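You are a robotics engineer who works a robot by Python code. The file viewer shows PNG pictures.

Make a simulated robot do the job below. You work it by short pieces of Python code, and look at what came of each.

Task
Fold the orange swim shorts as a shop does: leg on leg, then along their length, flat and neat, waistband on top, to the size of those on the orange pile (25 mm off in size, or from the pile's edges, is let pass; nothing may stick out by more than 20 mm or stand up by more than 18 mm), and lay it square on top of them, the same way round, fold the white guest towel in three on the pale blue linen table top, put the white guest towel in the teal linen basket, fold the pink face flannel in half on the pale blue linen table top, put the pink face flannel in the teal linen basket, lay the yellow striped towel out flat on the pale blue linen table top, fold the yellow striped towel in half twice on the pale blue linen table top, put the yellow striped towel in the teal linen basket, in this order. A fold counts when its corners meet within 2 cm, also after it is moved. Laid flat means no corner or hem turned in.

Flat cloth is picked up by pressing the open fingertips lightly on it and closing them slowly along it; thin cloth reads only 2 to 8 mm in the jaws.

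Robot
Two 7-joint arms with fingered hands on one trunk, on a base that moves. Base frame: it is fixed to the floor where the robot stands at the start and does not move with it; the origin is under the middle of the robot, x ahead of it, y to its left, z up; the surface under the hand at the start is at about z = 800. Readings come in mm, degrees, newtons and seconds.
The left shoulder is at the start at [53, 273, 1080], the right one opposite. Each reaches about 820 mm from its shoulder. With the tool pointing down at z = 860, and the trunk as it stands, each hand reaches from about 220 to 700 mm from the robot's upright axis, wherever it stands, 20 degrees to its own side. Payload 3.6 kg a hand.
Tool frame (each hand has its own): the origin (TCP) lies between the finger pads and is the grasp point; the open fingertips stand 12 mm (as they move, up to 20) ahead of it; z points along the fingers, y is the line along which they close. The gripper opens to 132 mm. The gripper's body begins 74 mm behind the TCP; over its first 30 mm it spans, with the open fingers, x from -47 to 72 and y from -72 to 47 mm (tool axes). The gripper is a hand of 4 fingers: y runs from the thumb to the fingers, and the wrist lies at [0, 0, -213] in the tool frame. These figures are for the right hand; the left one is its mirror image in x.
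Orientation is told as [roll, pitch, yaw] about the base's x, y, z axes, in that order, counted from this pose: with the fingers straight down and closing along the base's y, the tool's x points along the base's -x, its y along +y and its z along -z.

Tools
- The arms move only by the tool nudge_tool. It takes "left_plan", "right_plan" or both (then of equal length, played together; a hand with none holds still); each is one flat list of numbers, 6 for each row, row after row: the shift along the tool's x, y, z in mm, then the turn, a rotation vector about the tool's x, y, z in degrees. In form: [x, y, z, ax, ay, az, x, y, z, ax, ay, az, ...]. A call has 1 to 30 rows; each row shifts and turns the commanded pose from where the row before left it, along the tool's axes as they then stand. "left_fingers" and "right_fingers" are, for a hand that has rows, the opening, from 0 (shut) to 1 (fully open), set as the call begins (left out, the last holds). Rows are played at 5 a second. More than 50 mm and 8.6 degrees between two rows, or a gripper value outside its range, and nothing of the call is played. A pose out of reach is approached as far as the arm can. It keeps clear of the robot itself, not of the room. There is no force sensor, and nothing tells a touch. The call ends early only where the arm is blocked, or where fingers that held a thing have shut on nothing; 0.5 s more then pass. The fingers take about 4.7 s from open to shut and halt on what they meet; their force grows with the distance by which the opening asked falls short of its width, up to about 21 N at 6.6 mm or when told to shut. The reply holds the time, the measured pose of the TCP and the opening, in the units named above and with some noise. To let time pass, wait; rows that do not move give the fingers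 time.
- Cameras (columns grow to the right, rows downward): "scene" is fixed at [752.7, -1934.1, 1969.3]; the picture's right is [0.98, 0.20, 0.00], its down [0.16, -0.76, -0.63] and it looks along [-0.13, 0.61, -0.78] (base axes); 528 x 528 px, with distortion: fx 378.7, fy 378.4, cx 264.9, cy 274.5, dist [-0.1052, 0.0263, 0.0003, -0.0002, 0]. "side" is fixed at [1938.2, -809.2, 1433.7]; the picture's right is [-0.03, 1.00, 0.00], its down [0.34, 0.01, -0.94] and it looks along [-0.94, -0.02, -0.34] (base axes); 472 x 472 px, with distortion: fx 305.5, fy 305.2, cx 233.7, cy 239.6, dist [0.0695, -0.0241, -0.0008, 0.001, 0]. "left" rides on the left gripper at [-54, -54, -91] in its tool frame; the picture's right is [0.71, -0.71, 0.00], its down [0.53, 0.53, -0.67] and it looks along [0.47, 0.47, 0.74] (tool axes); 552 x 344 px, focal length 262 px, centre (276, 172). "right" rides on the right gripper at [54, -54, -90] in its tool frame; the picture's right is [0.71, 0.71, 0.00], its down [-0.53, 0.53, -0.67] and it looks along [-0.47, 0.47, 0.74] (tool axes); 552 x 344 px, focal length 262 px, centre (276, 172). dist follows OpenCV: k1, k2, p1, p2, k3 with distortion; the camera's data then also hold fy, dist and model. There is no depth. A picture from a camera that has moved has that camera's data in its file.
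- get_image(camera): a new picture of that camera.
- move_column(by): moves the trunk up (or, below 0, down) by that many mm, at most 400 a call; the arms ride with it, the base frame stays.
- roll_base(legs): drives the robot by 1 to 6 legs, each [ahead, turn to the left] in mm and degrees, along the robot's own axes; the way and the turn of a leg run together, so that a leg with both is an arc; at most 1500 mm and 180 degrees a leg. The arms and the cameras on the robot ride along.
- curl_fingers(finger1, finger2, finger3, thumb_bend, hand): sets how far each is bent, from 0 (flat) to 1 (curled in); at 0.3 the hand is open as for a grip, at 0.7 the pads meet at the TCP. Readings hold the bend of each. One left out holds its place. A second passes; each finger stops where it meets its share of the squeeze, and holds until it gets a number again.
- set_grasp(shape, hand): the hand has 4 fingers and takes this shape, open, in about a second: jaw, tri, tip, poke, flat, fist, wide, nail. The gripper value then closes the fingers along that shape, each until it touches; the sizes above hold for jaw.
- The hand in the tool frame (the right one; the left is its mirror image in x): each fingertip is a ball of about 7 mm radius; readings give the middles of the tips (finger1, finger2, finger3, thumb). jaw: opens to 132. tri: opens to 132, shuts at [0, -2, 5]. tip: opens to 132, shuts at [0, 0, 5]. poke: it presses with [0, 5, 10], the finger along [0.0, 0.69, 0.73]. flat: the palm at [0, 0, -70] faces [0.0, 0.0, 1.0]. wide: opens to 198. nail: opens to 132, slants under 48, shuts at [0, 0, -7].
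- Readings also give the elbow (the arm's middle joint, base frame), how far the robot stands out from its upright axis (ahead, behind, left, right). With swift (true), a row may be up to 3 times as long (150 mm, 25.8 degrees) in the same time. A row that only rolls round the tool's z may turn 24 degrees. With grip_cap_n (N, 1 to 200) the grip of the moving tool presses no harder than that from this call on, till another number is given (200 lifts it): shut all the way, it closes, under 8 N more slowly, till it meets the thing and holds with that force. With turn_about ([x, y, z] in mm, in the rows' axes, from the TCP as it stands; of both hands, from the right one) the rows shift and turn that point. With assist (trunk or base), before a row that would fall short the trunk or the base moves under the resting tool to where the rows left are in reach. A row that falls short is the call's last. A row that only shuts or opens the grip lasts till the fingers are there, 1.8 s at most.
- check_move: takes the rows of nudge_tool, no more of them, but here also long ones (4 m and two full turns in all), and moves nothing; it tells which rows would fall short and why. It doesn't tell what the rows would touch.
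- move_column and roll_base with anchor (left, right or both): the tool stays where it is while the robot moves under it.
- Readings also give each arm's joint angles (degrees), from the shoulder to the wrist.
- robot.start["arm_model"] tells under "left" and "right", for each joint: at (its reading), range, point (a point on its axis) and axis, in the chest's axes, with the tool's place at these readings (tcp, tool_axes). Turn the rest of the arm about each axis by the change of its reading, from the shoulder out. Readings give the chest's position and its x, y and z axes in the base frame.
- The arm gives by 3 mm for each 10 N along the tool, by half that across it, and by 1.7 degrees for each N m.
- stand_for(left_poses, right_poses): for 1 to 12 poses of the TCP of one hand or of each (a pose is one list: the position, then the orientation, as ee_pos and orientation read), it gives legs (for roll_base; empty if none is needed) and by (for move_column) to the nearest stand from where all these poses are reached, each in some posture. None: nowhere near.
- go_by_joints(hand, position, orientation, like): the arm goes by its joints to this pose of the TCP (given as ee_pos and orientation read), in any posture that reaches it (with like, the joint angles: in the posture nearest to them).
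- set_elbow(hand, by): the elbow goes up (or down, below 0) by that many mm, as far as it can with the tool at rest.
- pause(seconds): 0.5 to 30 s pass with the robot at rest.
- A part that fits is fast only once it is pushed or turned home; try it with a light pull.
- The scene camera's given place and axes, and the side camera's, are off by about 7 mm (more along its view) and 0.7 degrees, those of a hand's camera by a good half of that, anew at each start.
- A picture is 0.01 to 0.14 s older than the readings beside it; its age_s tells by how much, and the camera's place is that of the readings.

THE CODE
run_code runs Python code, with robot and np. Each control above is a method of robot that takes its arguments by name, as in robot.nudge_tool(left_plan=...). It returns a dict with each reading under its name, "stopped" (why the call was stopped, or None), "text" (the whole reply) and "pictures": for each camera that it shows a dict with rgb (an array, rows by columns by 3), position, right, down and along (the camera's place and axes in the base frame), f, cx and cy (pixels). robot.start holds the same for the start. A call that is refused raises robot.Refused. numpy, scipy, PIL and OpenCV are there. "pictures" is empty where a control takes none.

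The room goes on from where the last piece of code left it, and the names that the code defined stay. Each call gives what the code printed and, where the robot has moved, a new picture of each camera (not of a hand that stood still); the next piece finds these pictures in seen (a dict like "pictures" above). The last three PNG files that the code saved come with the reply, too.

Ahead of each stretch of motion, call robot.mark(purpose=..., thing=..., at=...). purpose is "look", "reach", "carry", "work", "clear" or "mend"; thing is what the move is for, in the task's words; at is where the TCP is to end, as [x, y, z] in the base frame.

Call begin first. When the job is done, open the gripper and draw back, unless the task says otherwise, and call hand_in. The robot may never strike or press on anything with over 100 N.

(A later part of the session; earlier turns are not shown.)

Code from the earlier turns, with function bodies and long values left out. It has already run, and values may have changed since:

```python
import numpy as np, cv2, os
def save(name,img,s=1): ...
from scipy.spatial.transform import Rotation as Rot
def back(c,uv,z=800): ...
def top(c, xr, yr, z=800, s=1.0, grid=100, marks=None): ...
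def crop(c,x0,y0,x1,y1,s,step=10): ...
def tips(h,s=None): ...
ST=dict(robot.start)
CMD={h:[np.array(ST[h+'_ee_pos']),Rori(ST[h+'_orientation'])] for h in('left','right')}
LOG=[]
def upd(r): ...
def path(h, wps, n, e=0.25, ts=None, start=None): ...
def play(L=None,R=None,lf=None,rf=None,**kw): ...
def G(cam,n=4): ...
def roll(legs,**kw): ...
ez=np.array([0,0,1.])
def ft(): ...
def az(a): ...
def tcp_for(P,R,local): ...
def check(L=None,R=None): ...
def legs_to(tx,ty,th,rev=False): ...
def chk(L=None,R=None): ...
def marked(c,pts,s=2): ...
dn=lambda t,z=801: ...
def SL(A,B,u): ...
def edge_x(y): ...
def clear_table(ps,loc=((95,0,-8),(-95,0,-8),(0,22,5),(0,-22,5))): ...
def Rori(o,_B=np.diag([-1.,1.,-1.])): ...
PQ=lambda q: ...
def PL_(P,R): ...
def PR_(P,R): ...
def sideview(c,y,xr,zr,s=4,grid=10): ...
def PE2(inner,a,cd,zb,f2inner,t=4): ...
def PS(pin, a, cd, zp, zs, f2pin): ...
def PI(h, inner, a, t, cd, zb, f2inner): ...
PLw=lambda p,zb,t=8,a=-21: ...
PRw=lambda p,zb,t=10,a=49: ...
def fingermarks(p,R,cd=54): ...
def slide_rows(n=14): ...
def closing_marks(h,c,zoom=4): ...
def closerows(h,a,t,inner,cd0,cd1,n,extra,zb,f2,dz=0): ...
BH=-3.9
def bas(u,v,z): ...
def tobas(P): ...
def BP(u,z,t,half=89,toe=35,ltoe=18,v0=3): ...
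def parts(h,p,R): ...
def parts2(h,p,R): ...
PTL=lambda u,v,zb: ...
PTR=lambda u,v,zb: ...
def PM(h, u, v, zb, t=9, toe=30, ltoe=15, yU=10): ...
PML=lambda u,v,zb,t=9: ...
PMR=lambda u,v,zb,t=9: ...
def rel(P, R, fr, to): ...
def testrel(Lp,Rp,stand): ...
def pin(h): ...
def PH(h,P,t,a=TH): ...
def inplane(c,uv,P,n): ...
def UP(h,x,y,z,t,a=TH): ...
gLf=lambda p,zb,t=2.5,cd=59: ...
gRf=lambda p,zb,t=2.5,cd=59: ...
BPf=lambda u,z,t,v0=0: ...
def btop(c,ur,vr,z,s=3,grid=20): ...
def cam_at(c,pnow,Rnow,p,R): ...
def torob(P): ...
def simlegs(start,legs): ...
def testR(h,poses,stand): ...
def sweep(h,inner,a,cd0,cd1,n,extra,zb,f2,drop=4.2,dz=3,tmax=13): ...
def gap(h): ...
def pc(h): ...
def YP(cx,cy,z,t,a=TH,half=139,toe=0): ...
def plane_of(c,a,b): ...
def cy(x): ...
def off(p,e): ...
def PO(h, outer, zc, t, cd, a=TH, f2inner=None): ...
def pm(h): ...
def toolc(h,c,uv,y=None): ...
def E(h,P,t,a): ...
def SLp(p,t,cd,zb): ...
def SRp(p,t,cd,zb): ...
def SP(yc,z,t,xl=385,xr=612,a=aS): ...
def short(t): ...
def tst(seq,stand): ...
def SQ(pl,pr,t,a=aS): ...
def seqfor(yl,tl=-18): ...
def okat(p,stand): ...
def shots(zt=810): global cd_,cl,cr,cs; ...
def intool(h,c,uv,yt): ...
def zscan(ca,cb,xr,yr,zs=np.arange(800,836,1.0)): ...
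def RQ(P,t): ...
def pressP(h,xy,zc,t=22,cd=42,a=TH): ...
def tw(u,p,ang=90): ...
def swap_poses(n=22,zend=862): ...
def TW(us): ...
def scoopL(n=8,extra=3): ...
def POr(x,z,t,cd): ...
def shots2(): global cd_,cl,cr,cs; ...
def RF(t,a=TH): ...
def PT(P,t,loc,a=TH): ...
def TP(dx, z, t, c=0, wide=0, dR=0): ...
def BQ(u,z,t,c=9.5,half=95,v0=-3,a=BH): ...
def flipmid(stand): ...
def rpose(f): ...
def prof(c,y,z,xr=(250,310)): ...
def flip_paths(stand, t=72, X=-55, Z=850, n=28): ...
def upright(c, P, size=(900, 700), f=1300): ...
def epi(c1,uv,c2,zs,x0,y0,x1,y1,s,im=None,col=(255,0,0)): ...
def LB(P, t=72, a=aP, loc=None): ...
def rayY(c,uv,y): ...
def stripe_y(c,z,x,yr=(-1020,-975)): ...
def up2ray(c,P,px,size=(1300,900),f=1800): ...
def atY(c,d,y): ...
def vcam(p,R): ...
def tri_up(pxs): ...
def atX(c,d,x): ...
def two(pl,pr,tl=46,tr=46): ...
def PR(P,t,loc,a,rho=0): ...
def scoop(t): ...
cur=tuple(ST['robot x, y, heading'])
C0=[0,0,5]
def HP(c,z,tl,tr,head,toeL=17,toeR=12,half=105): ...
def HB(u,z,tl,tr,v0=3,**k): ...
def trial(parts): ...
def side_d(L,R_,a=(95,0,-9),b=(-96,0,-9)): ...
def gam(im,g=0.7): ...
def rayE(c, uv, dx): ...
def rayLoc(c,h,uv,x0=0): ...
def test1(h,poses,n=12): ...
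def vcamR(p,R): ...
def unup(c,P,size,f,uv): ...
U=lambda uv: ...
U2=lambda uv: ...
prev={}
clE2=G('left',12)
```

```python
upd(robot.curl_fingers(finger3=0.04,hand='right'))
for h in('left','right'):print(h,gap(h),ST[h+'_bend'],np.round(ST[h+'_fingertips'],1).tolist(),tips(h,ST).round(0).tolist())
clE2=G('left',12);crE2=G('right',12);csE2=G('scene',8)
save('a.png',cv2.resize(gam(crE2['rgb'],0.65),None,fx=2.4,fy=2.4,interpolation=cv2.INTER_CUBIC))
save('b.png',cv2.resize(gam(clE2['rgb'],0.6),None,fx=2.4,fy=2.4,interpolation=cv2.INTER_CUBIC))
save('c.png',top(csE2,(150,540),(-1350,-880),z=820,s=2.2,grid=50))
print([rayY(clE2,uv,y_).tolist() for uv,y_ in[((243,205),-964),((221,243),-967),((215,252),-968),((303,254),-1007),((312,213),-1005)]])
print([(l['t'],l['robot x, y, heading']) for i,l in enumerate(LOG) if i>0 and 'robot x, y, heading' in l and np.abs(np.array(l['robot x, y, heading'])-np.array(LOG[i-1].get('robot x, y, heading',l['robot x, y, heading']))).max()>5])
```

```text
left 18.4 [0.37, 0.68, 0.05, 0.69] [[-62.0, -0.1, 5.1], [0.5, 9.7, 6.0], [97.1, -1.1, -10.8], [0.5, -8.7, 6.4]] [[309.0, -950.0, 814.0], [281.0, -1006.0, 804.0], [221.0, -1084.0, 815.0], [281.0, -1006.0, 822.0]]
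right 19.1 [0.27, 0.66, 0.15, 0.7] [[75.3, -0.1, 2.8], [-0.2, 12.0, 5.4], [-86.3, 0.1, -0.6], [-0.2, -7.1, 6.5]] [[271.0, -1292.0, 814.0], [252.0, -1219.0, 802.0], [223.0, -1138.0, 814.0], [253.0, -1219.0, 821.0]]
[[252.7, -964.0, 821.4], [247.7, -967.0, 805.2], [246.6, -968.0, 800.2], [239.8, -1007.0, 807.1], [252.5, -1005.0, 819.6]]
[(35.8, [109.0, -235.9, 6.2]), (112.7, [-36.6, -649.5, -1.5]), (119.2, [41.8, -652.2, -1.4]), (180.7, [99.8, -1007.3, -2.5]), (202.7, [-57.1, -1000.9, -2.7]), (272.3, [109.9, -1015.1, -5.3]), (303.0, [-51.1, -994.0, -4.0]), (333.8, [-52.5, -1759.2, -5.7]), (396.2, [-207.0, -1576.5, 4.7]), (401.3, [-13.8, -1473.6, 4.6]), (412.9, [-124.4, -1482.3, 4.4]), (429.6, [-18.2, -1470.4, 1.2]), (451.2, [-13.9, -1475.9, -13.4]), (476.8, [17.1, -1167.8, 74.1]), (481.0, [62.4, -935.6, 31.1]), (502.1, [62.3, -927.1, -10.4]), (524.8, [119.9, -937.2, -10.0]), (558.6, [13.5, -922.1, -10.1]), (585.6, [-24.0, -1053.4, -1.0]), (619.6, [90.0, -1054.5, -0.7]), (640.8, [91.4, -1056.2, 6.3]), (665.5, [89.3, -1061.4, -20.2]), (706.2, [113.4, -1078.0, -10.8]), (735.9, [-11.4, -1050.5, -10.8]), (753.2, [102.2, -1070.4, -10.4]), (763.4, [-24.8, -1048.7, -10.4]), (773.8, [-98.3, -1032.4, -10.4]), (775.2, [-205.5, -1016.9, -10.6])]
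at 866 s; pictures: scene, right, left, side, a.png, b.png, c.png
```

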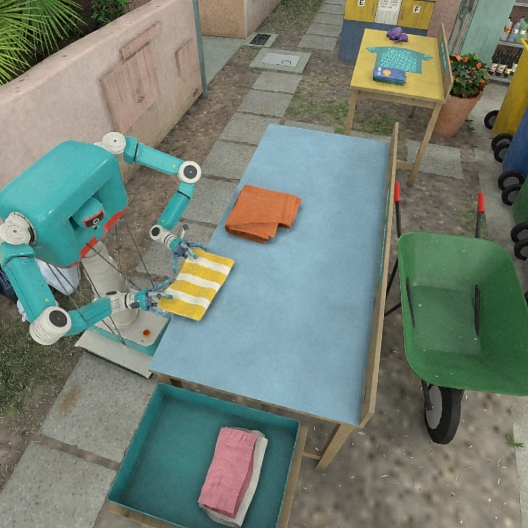

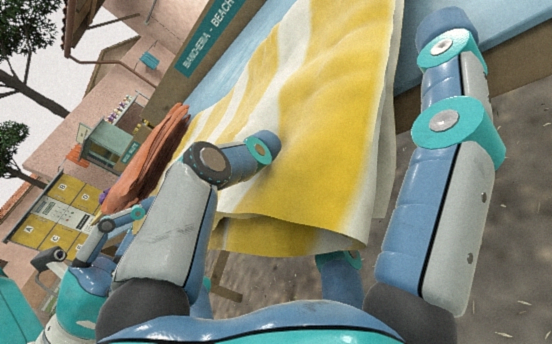

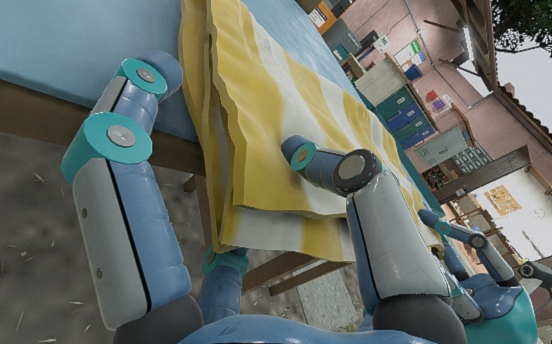

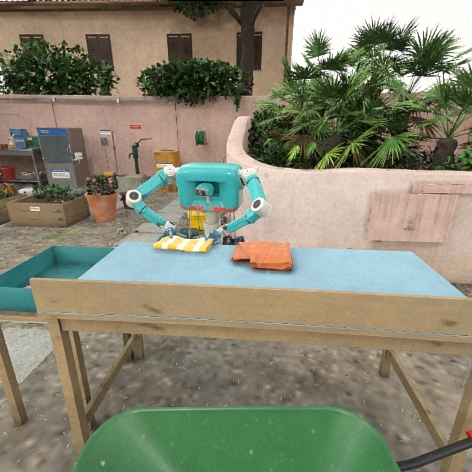

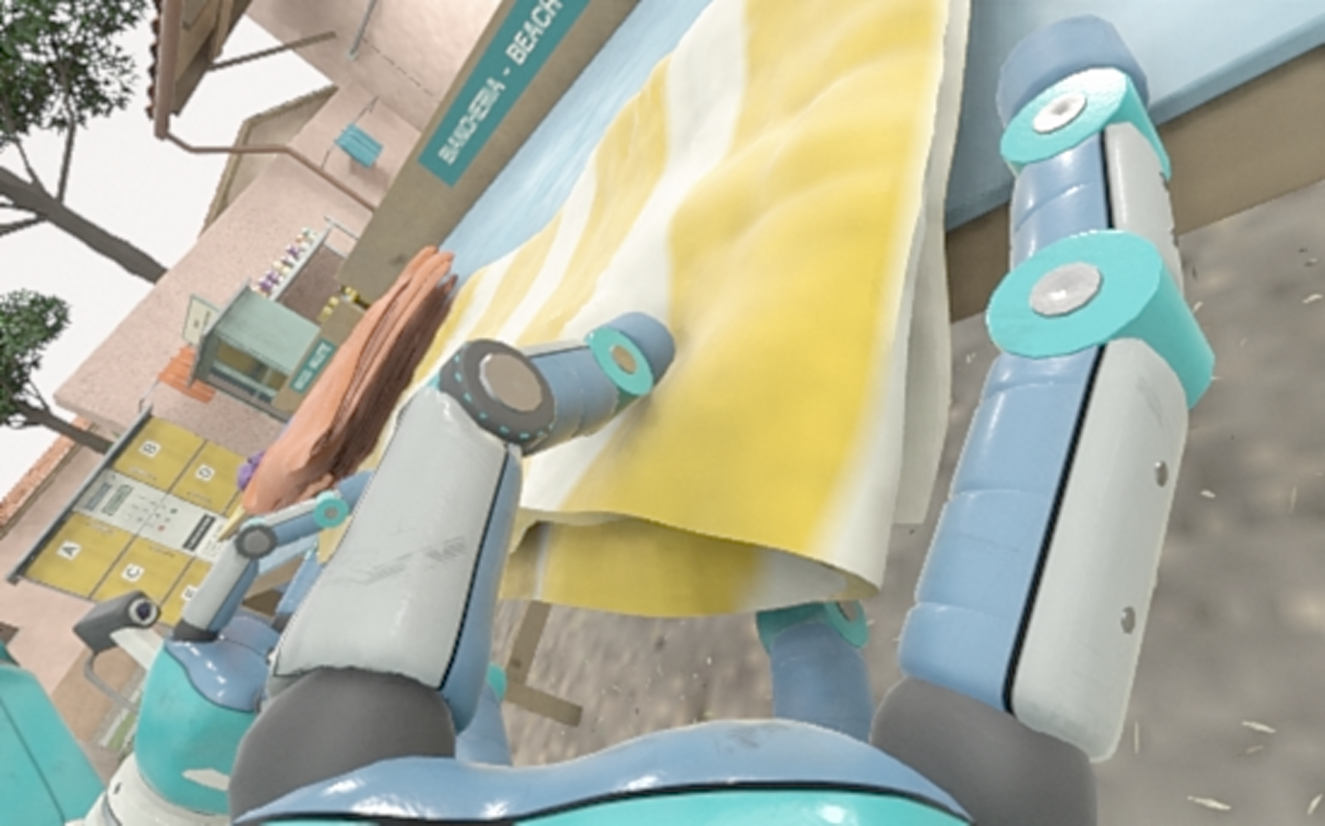

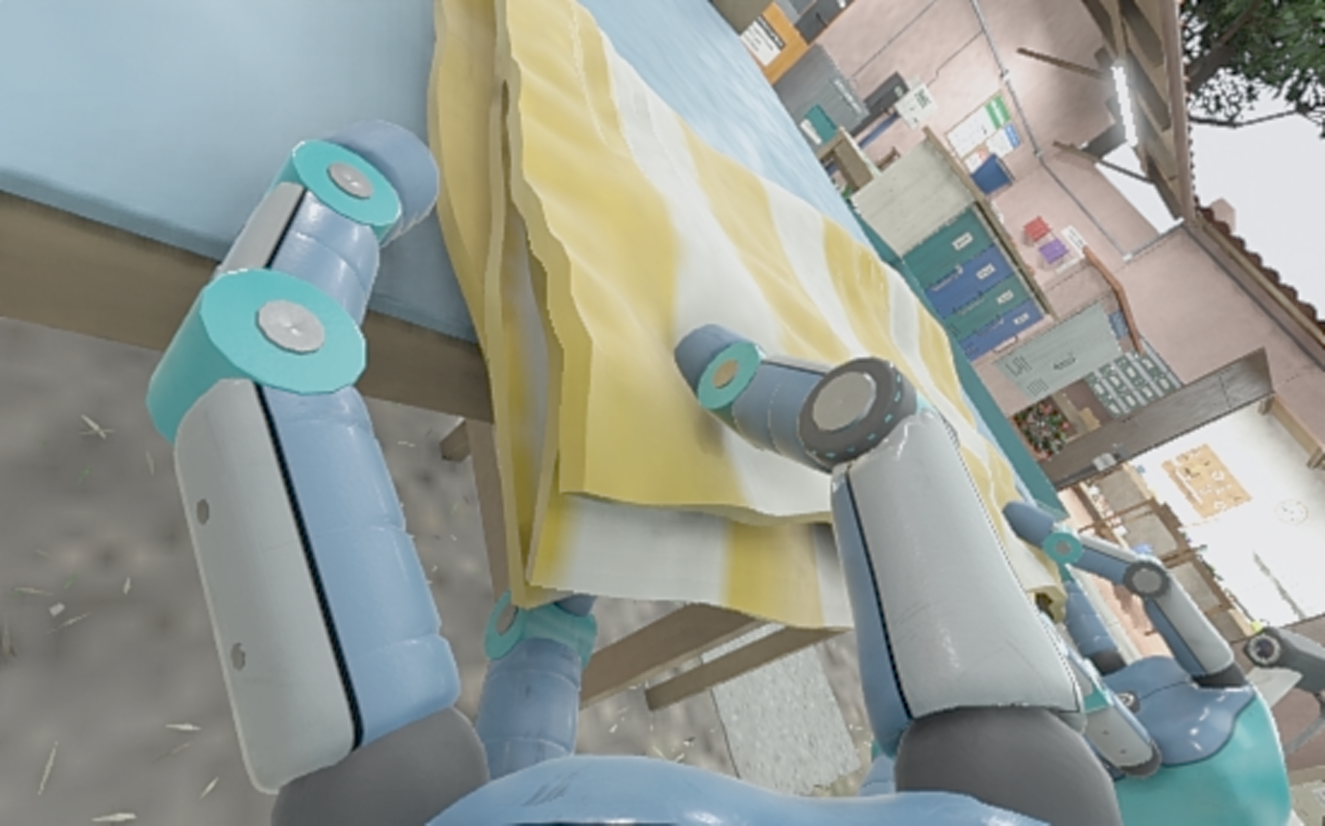

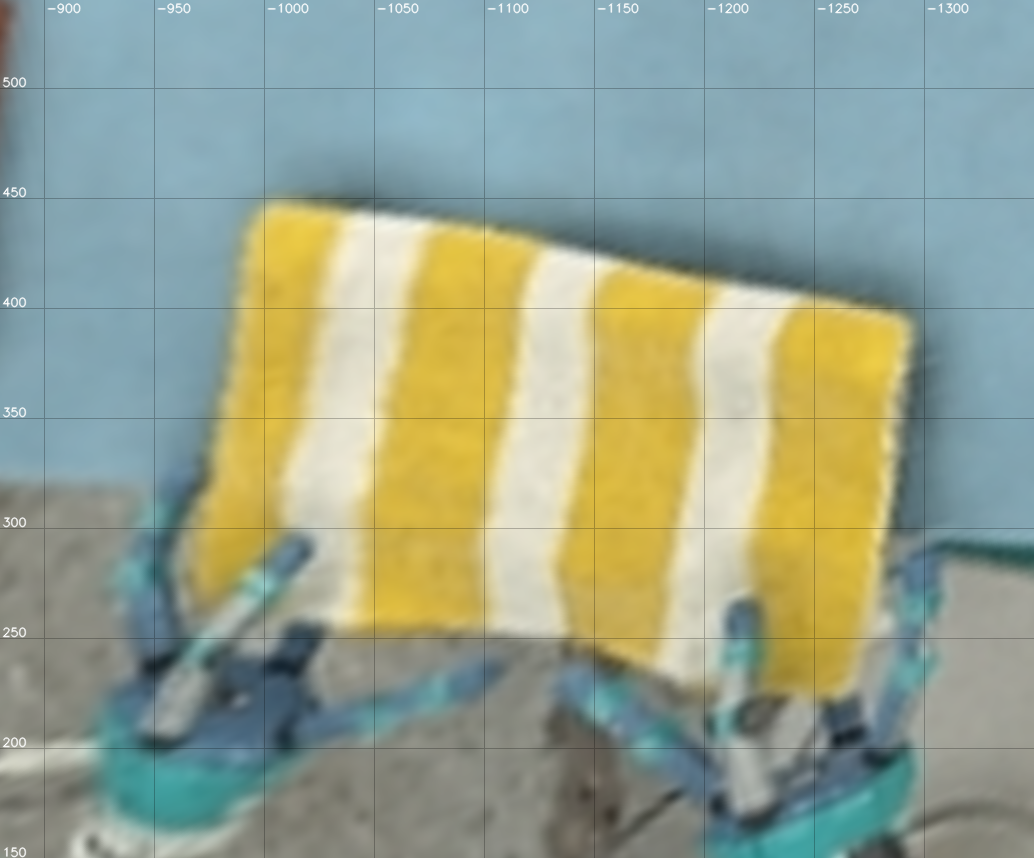

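```python
PH=-10.2
def RT(t,head,toe,rho=0):return RF(t,head)@Rot.from_euler('y',toe,degrees=True).as_matrix()@Rot.from_euler('z',rho,degrees=True).as_matrix()
for h in('left','right'):print(h,np.degrees(Rot.from_matrix(RF(90,PH).T@CMD[h][1]).as_rotvec()).round(1),(CMD[h][0]+CMD[h][1]@np.array(C0,float)).round(1))
PL0=CMD['left'][0]+CMD['left'][1]@np.array(C0,float);PR0=CMD['right'][0]+CMD['right'][1]@np.array(C0,float)
print((PR0-PL0)@az(PH),(PR0-PL0)@az(PH+90))
sL=np.degrees(Rot.from_matrix(RF(90,PH).T@CMD['left'][1]).as_rotvec())[1];sR=np.degrees(Rot.from_matrix(RF(90,PH).T@CMD['right'][1]).as_rotvec())[1]
def HH(c,z,tl,tr,head,tc,kL=1,kR=1,half=106.5,d=10,rl=0,rr=0):
    # c: middle between the pinches (left pinch's level); tc: the cloth's lean, along which the right pinch sits d further
    c=np.array([c[0],c[1],z],float);s=az(head+90)*half;dirc=az(head)*np.sin(np.radians(tc))-ez*np.cos(np.radians(tc))
    Ra=RT(tl,head,sL*kL,rl);Rb=RT(tr,head,sR*kR,rr)
    return (tcp_for(c+s,Ra,C0),Ra),(tcp_for(c-s+d*dirc,Rb,C0),Rb)
cc=(PL0-az(PH+90)*106.5)
f_=az(PH)
lift=[HH(cc+8*f_,860,62,62,PH,65),HH(cc+36*f_,925,32,34,PH,38),HH(cc+70*f_,985,3,8,PH,5)]
print(tst(lift,cur))
def HU(u,z,tl,tr,tc,v0=0,**k):return HH(bas(u,v0,0),z,tl,tr,BH,tc,**k)
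stand=(-20,-1700,-4)
for kL,kR in((1,1),(1,0.75),(0.7,0.6)):
    k=dict(kL=kL,kR=kR)
    seq=[HU(170,900,-10,0,0,**k),HU(212,835,-25,0,0,**k),HU(165,790,20,20,30,**k),HU(125,760,43,43,50,**k),HU(105,735,43,43,55,**k),HU(85,800,25,25,55,**k)]
    print(kL,kR,trial([(cur,0,lift),(stand,107,seq)]))
```

```text
left [-0.  17.5 -0. ] [  278.5 -1007.    815.5]
right [  0.  -26.5  -0. ] [  249.7 -1220.    815.5]
9.374216178557063 -214.73370501865253
['every row is in reach']
1 1 ['every row is in reach']
1 0.75 ['every row is in reach']
0.7 0.6 ['every row is in reach']
at 866 s; pictures: scene, side
```

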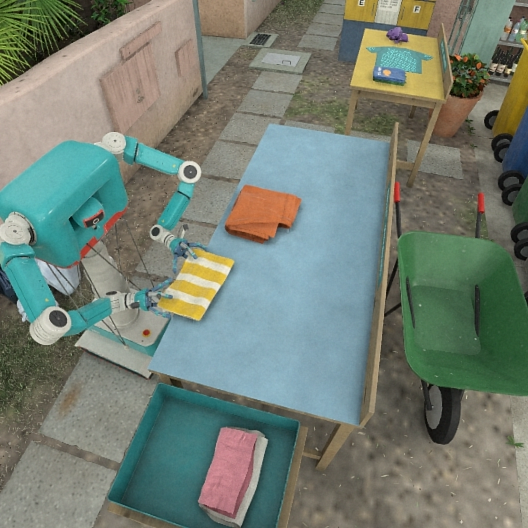

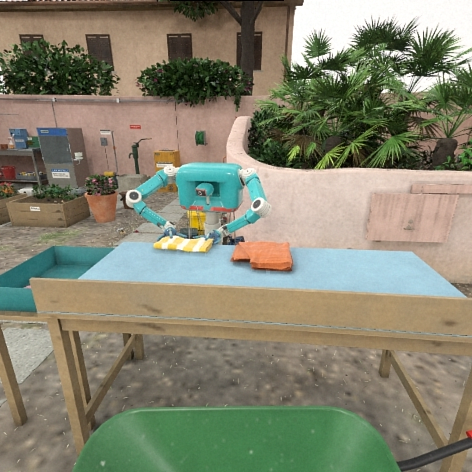

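```python
L=path('left',[lift[0][0],lift[1][0]],17,e=0.2);R_=path('right',[lift[0][1],lift[1][1]],17,e=0.2)
print(side_d(L,R_,(97,0,-11),(-97,0,-10)),[round(float(np.linalg.norm(l[0]+l[1]@np.array(C0,float)-r[0]-r[1]@np.array(C0,float)))) for l,r in zip(L,R_)])
if check(L,R_):
    robot.mark(purpose='carry',thing='yellow striped towel',at=[float(v) for v in lift[2][0][0]])
    play(L,R_)
    for h in('left','right'):print(h,gap(h),ST[h+'_bend'],tips(h,ST).round(0).tolist(),ST[h+'_joint angles'])
    clF2=G('left',12);crF2=G('right',12);csF2=G('scene',8);cdF2=G('side',8)
    save('a.png',cv2.resize(gam(crF2['rgb'],0.65),None,fx=2.4,fy=2.4,interpolation=cv2.INTER_CUBIC))
    save('b.png',cv2.resize(gam(clF2['rgb'],0.6),None,fx=2.4,fy=2.4,interpolation=cv2.INTER_CUBIC))
    save('c.png',np.hstack([crop(csF2,130,200,260,330,6),crop(cdF2,120,160,250,290,6)]))
```

```text
44.85321593939841 [215, 215, 215, 214, 214, 214, 214, 213, 213, 213, 213, 213, 213, 213, 213, 213, 213]
left n 17 max step 10.2 3.8
right n 17 max step 10.0 3.7
every row is in reach
left 17.9 [0.38, 0.66, 0.05, 0.69] [[335.0, -958.0, 908.0], [307.0, -1010.0, 917.0], [278.0, -1094.0, 962.0], [321.0, -1012.0, 928.0]] [98.7, 54.4, -96.5, 116.2, 60.9, -48.4, -86.8]
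right 17.8 [0.27, 0.65, 0.0, 0.71] [[289.0, -1294.0, 890.0], [274.0, -1221.0, 907.0], [264.0, -1137.0, 967.0], [287.0, -1224.0, 918.0]] [110.5, 56.1, -118.9, 115.9, 46.8, -22.8, -72.5]
at 871 s; pictures: scene, right, left, side, a.png, b.png, c.png
```

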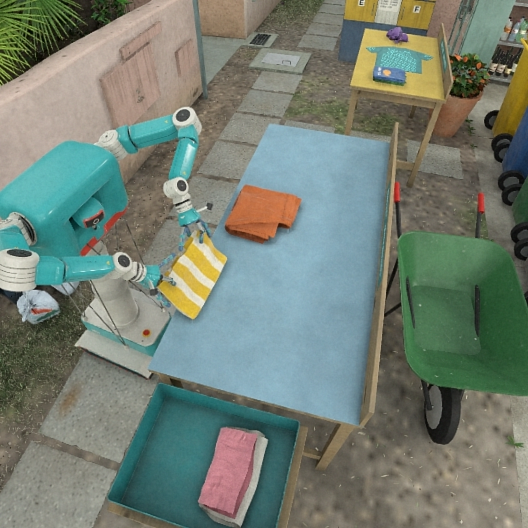

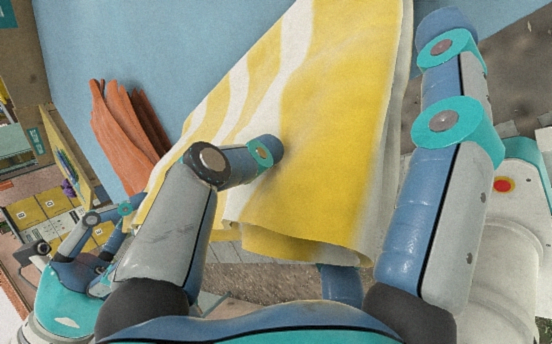

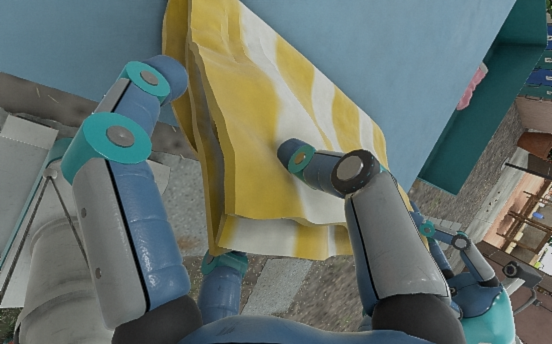

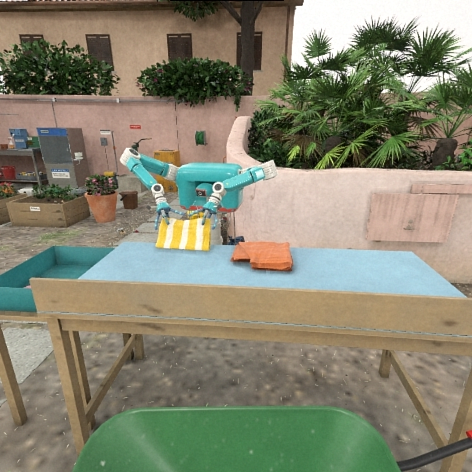

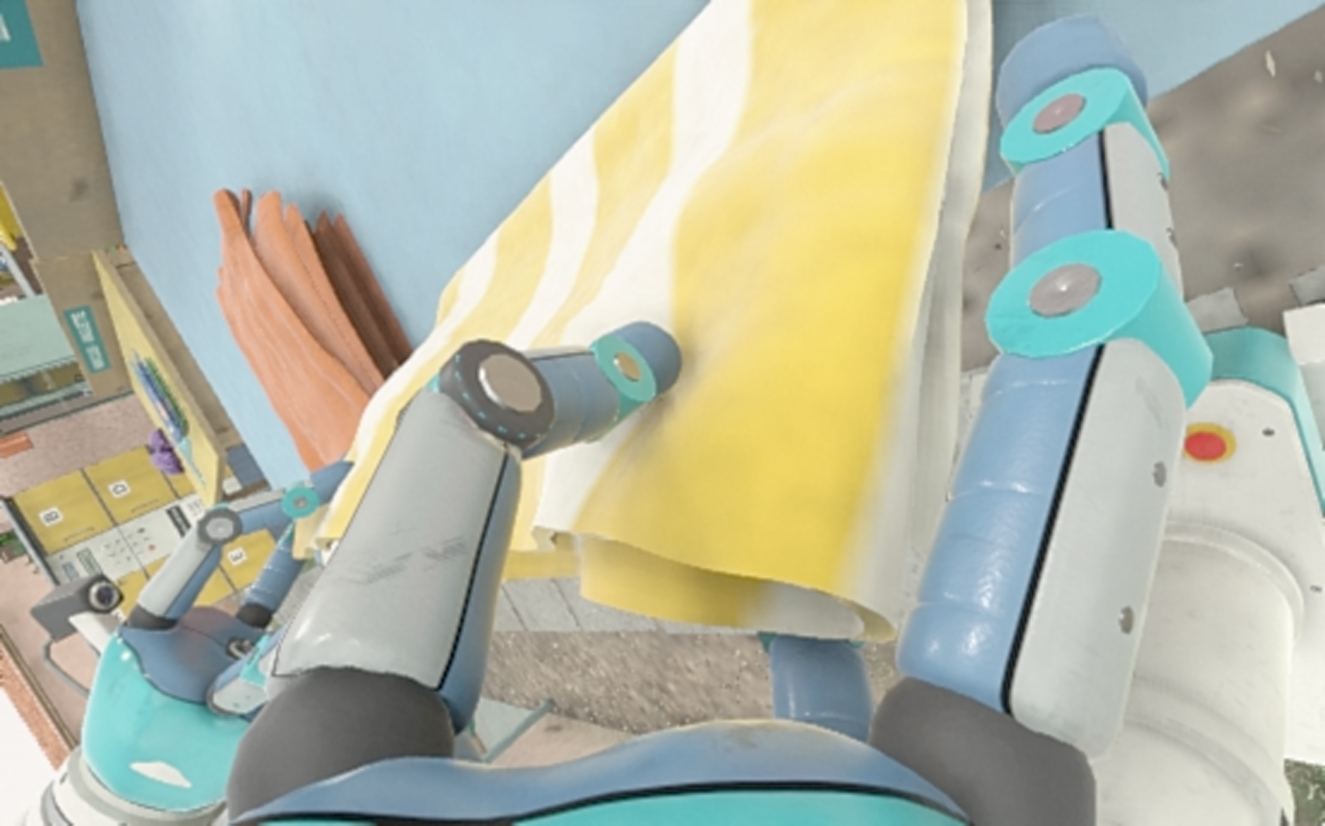

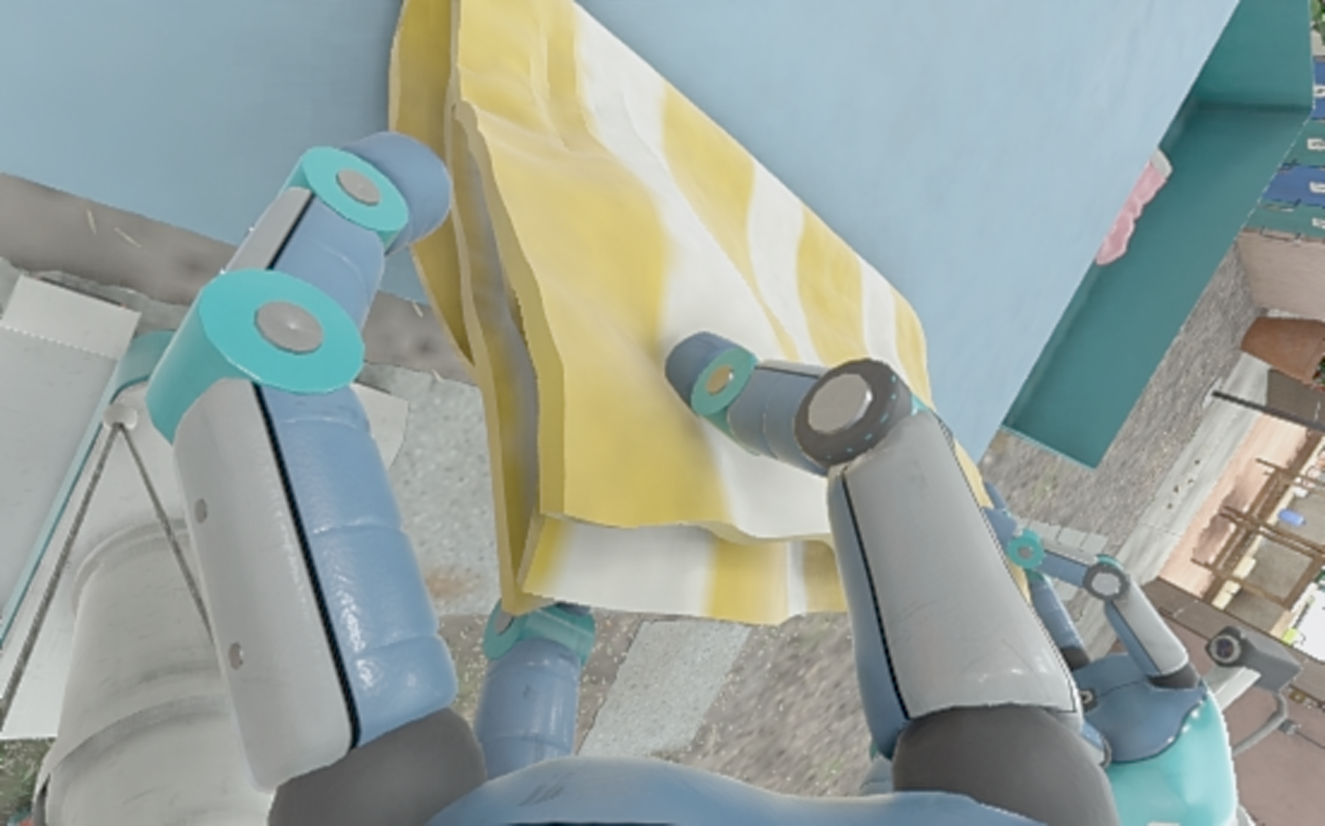

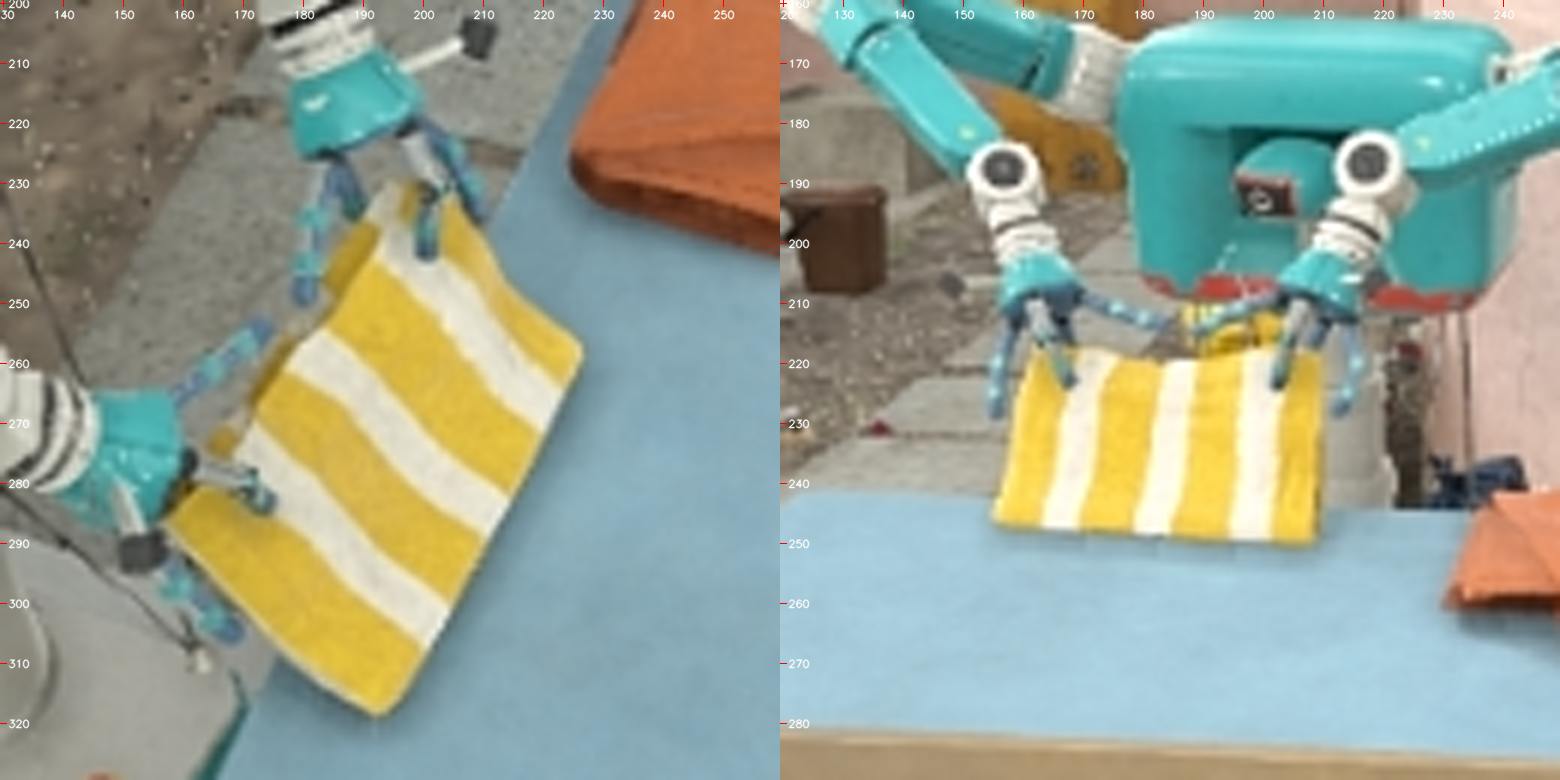

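```python
print(back(csF2,(195,100),0).round(0),back(csF2,(115,137),0).round(0),back(csF2,(60,180),0).round(0),back(csF2,(20,300),0).round(0),back(csF2,(60,310),0).round(0))
print(ST['stands out'],ST['left_elbow'],ST['right_elbow'],ST['robot x, y, heading'],np.round(ST['left_fingertips'],1).tolist(),np.round(ST['right_fingertips'],1).tolist())
legs=[[70,-75],[585,0],[45,81.6],[60,0]]
print(simlegs(ST['robot x, y, heading'],legs))
save('a.png',top(csF2,(-900,700),(-2200,-500),z=0,s=0.55,grid=200))
save('b.png',cv2.resize(csF2['rgb'],None,fx=2,fy=2,interpolation=cv2.INTER_CUBIC))
```

```text
[-760. 1797.    0.] [-1289.   949.     0.] [-1464.   242.     0.] [-1055.  -943.     0.] [-747. -954.    0.]
[540.0, 250.0, 490.0, 490.0] [186.3, -658.0, 1199.1] [14.9, -1484.0, 1244.9] [-205.5, -1013.9, -10.4] [[-59.1, 0.5, 5.2], [-0.1, 10.8, 6.9], [97.1, -1.1, -10.8], [0.1, -7.0, 5.0]] [[75.3, -0.1, 2.8], [0.3, 13.2, 6.9], [-100.9, -0.2, -13.5], [0.1, -4.5, 5.0]]
[(-162, -1062, -85.4), (-115, -1645, -85.4), (-86, -1674, -3.8), (-26, -1678, -3.8)]
at 871 s; pictures: a.png, b.png
```

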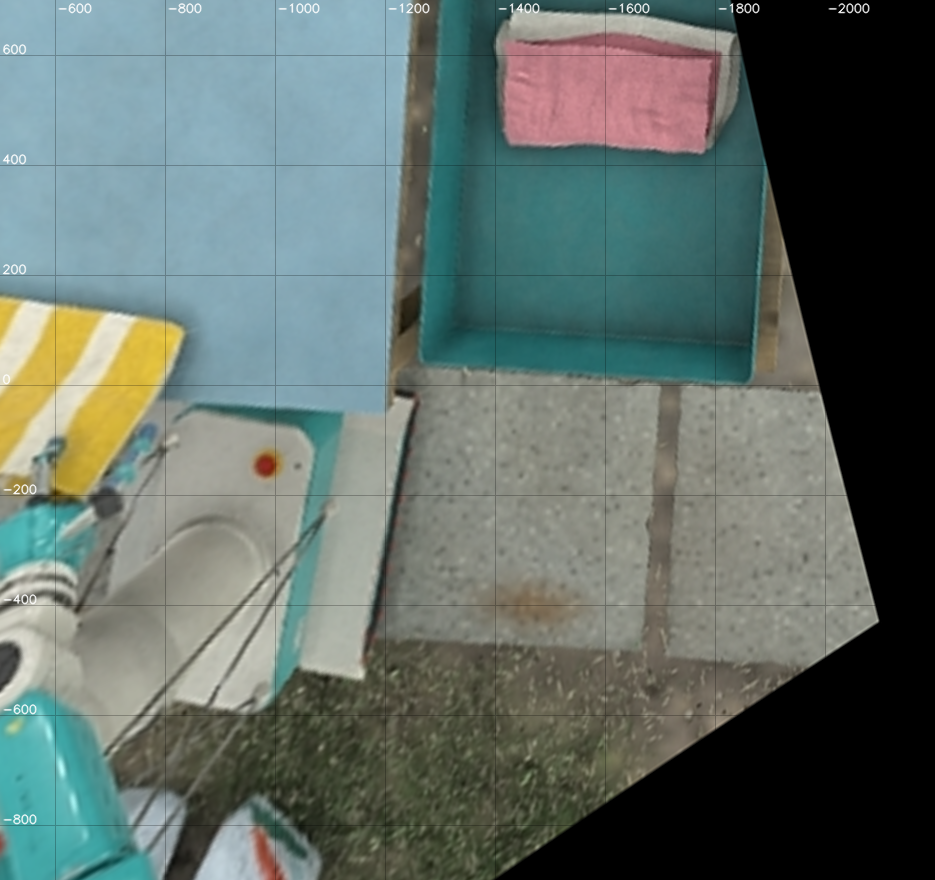

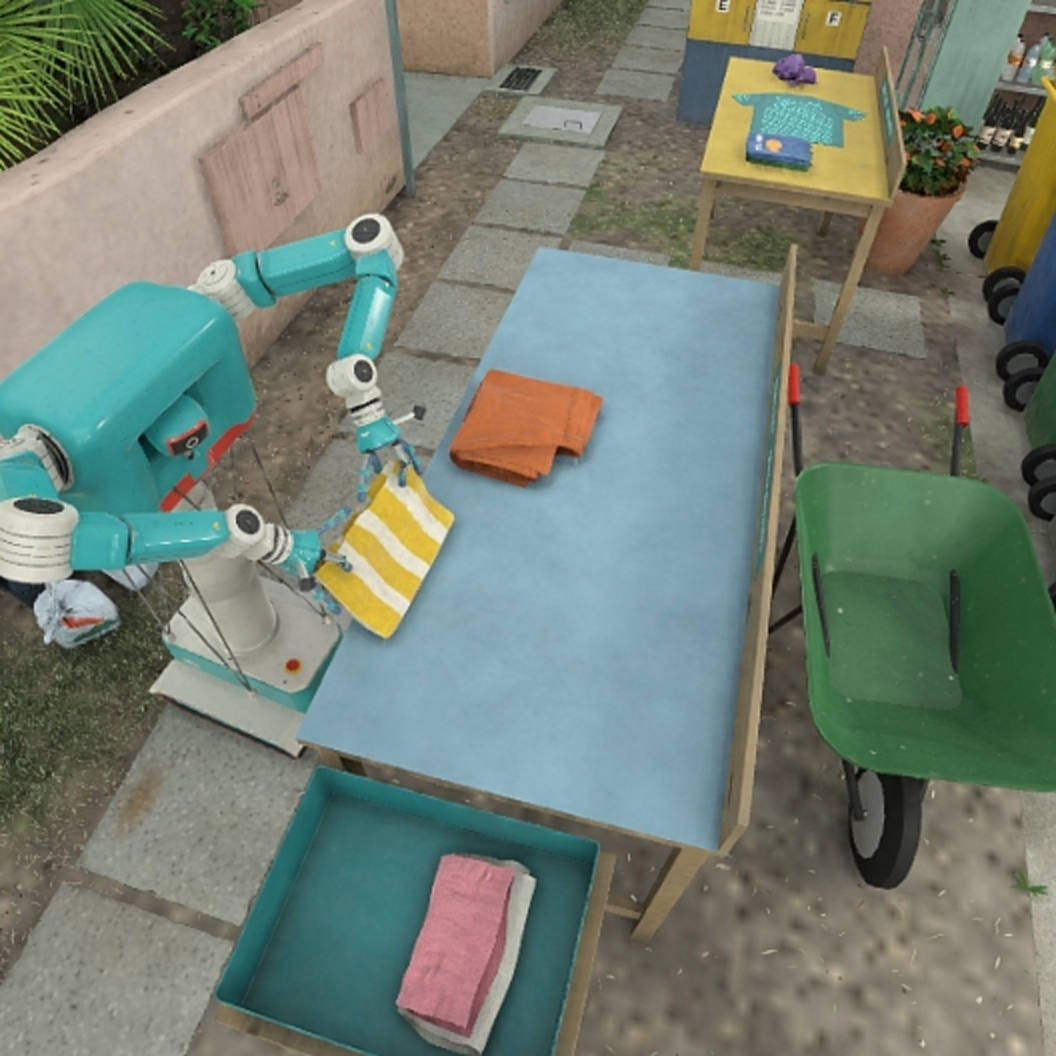

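```python
hang=HH(cc+62*f_,985,0,5,PH,3)
L=path('left',[hang[0]],11,e=0.25);R_=path('right',[hang[1]],11,e=0.25)
if check(L,R_):
    play(L,R_)
    clG2=G('left',8);cdG2=G('side',6);csG2=G('scene',6)
    print(gap('left'),gap('right'))
    legs=[[70,-75],[607,0],[45,81.4],[56,0]]
    print(simlegs(ST['robot x, y, heading'],legs))
    save('c.png',np.hstack([crop(csG2,130,180,260,310,6),crop(cdG2,120,150,250,280,6)]))
    save('b.png',cv2.resize(gam(clG2['rgb'],0.6),None,fx=2.4,fy=2.4,interpolation=cv2.INTER_CUBIC))
```

```text
left n 11 max step 7.1 3.4
right n 11 max step 6.6 3.1
every row is in reach
19.0 17.7
[(-162, -1062, -85.4), (-113, -1667, -85.4), (-84, -1696, -4.0), (-28, -1700, -4.0)]
at 876 s; pictures: scene, right, left, side, c.png, b.png
```

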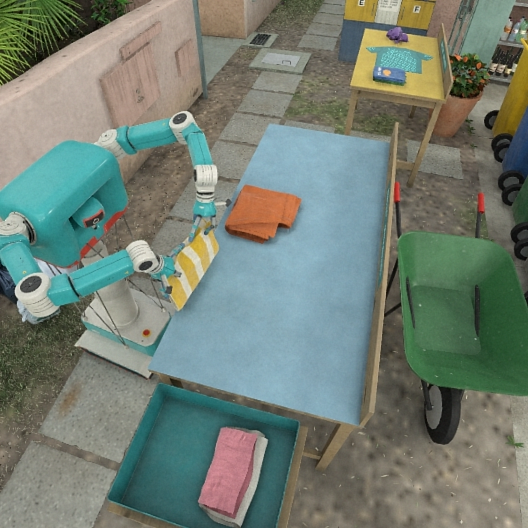

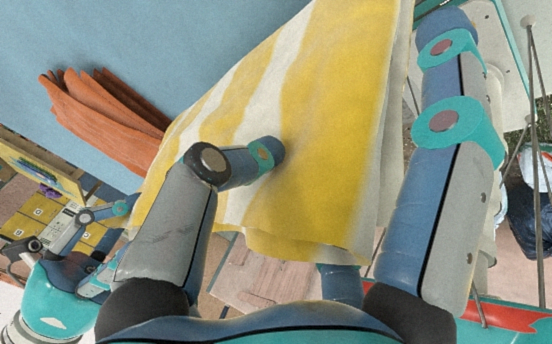

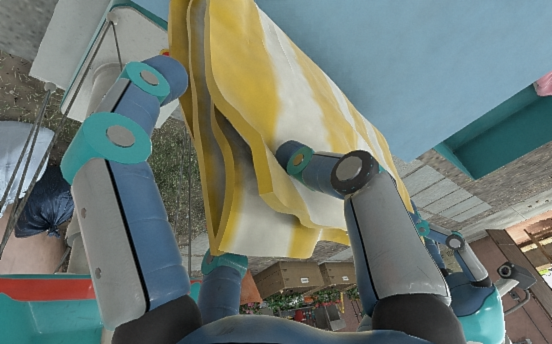

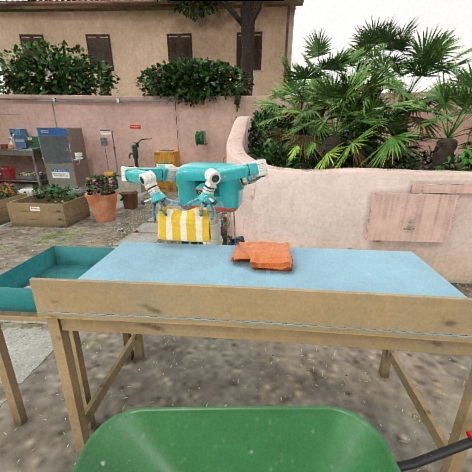

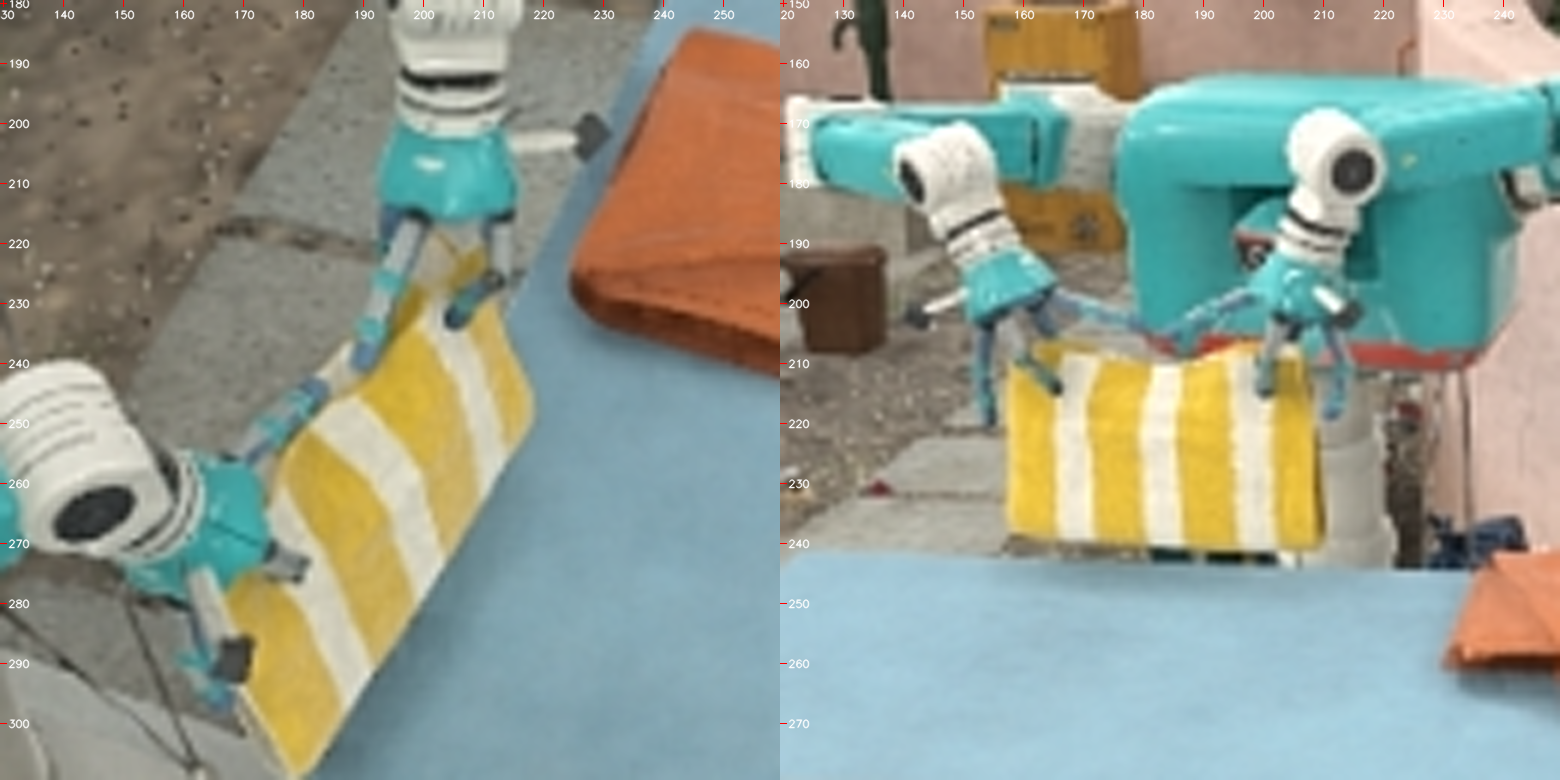

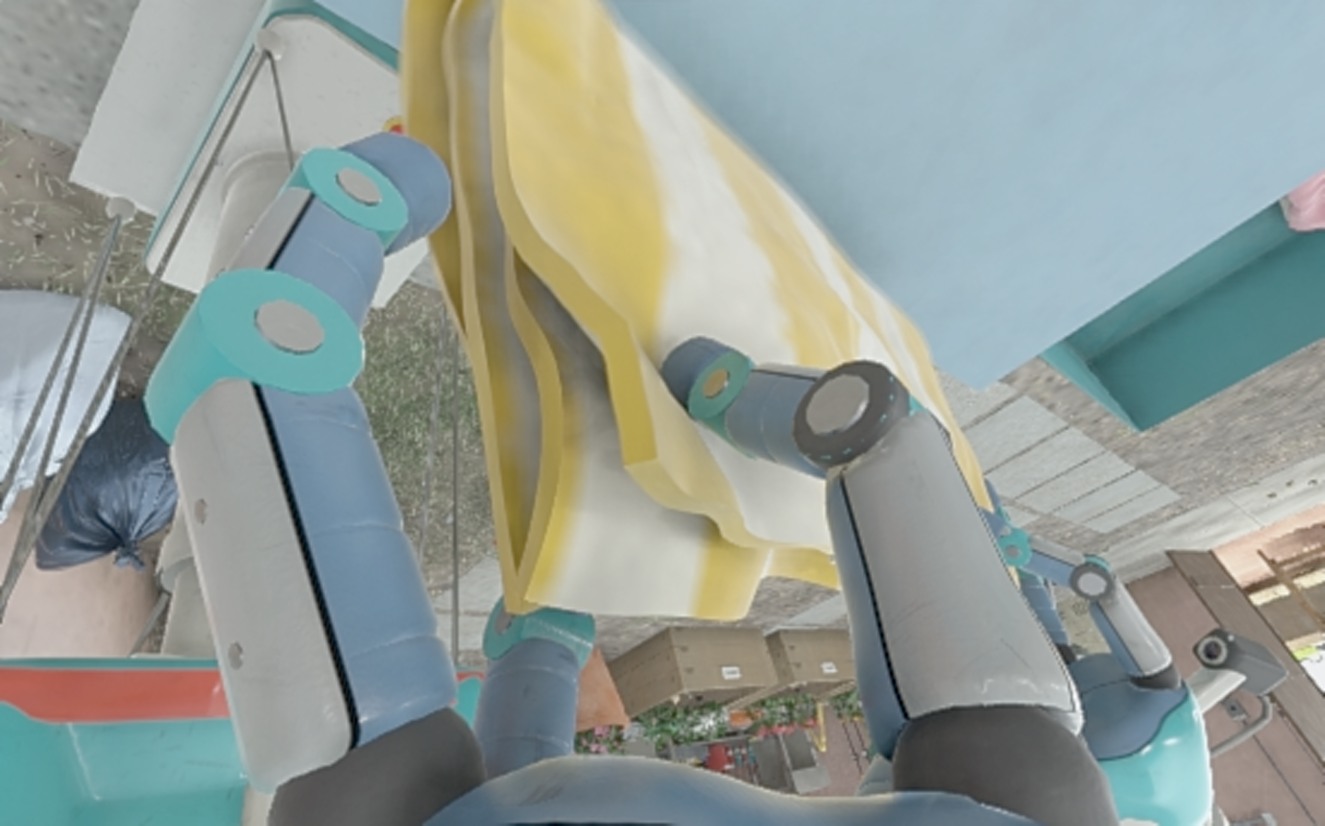

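```python
robot.mark(purpose='carry',thing='yellow striped towel',at=[float(v) for v in bas(200,106,985)])
roll(legs)
cur=tuple(ST['robot x, y, heading']);print(cur,gap('left'),gap('right'),ST['chest position'])
for h in('left','right'):print(h,np.round(tobas(CMD[h][0]+CMD[h][1]@np.array(C0,float)),1),np.round(ST[h+'_fingertips'],1).tolist(),ST[h+'_joint angles'])
clH2=G('left',8);crH2=G('right',8);csH2=G('scene',8);cdH2=G('side',8)
save('a.png',cv2.resize(gam(crH2['rgb'],0.65),None,fx=2.4,fy=2.4,interpolation=cv2.INTER_CUBIC))
save('b.png',cv2.resize(gam(clH2['rgb'],0.6),None,fx=2.4,fy=2.4,interpolation=cv2.INTER_CUBIC))
```

```text
(-23.5, -1732.3, -2.7) 18.7 18.3 [23.9, -1734.0, 1109.7]
left [211.4  61.2 984.7] [[-59.1, 0.5, 5.2], [0.9, 11.3, 7.2], [97.1, -1.1, -10.8], [0.2, -7.2, 4.7]] [103.4, 50.6, -86.9, 89.2, 116.2, -68.8, -123.3]
right [ 217.1 -156.1  973.9] [[75.3, -0.1, 2.8], [-0.3, 13.8, 7.5], [-100.9, -0.2, -13.5], [-0.3, -4.0, 3.2]] [87.9, 55.9, -70.1, 95.9, 106.3, -66.9, -124.7]
at 891 s; pictures: scene, right, left, side, a.png, b.png
```

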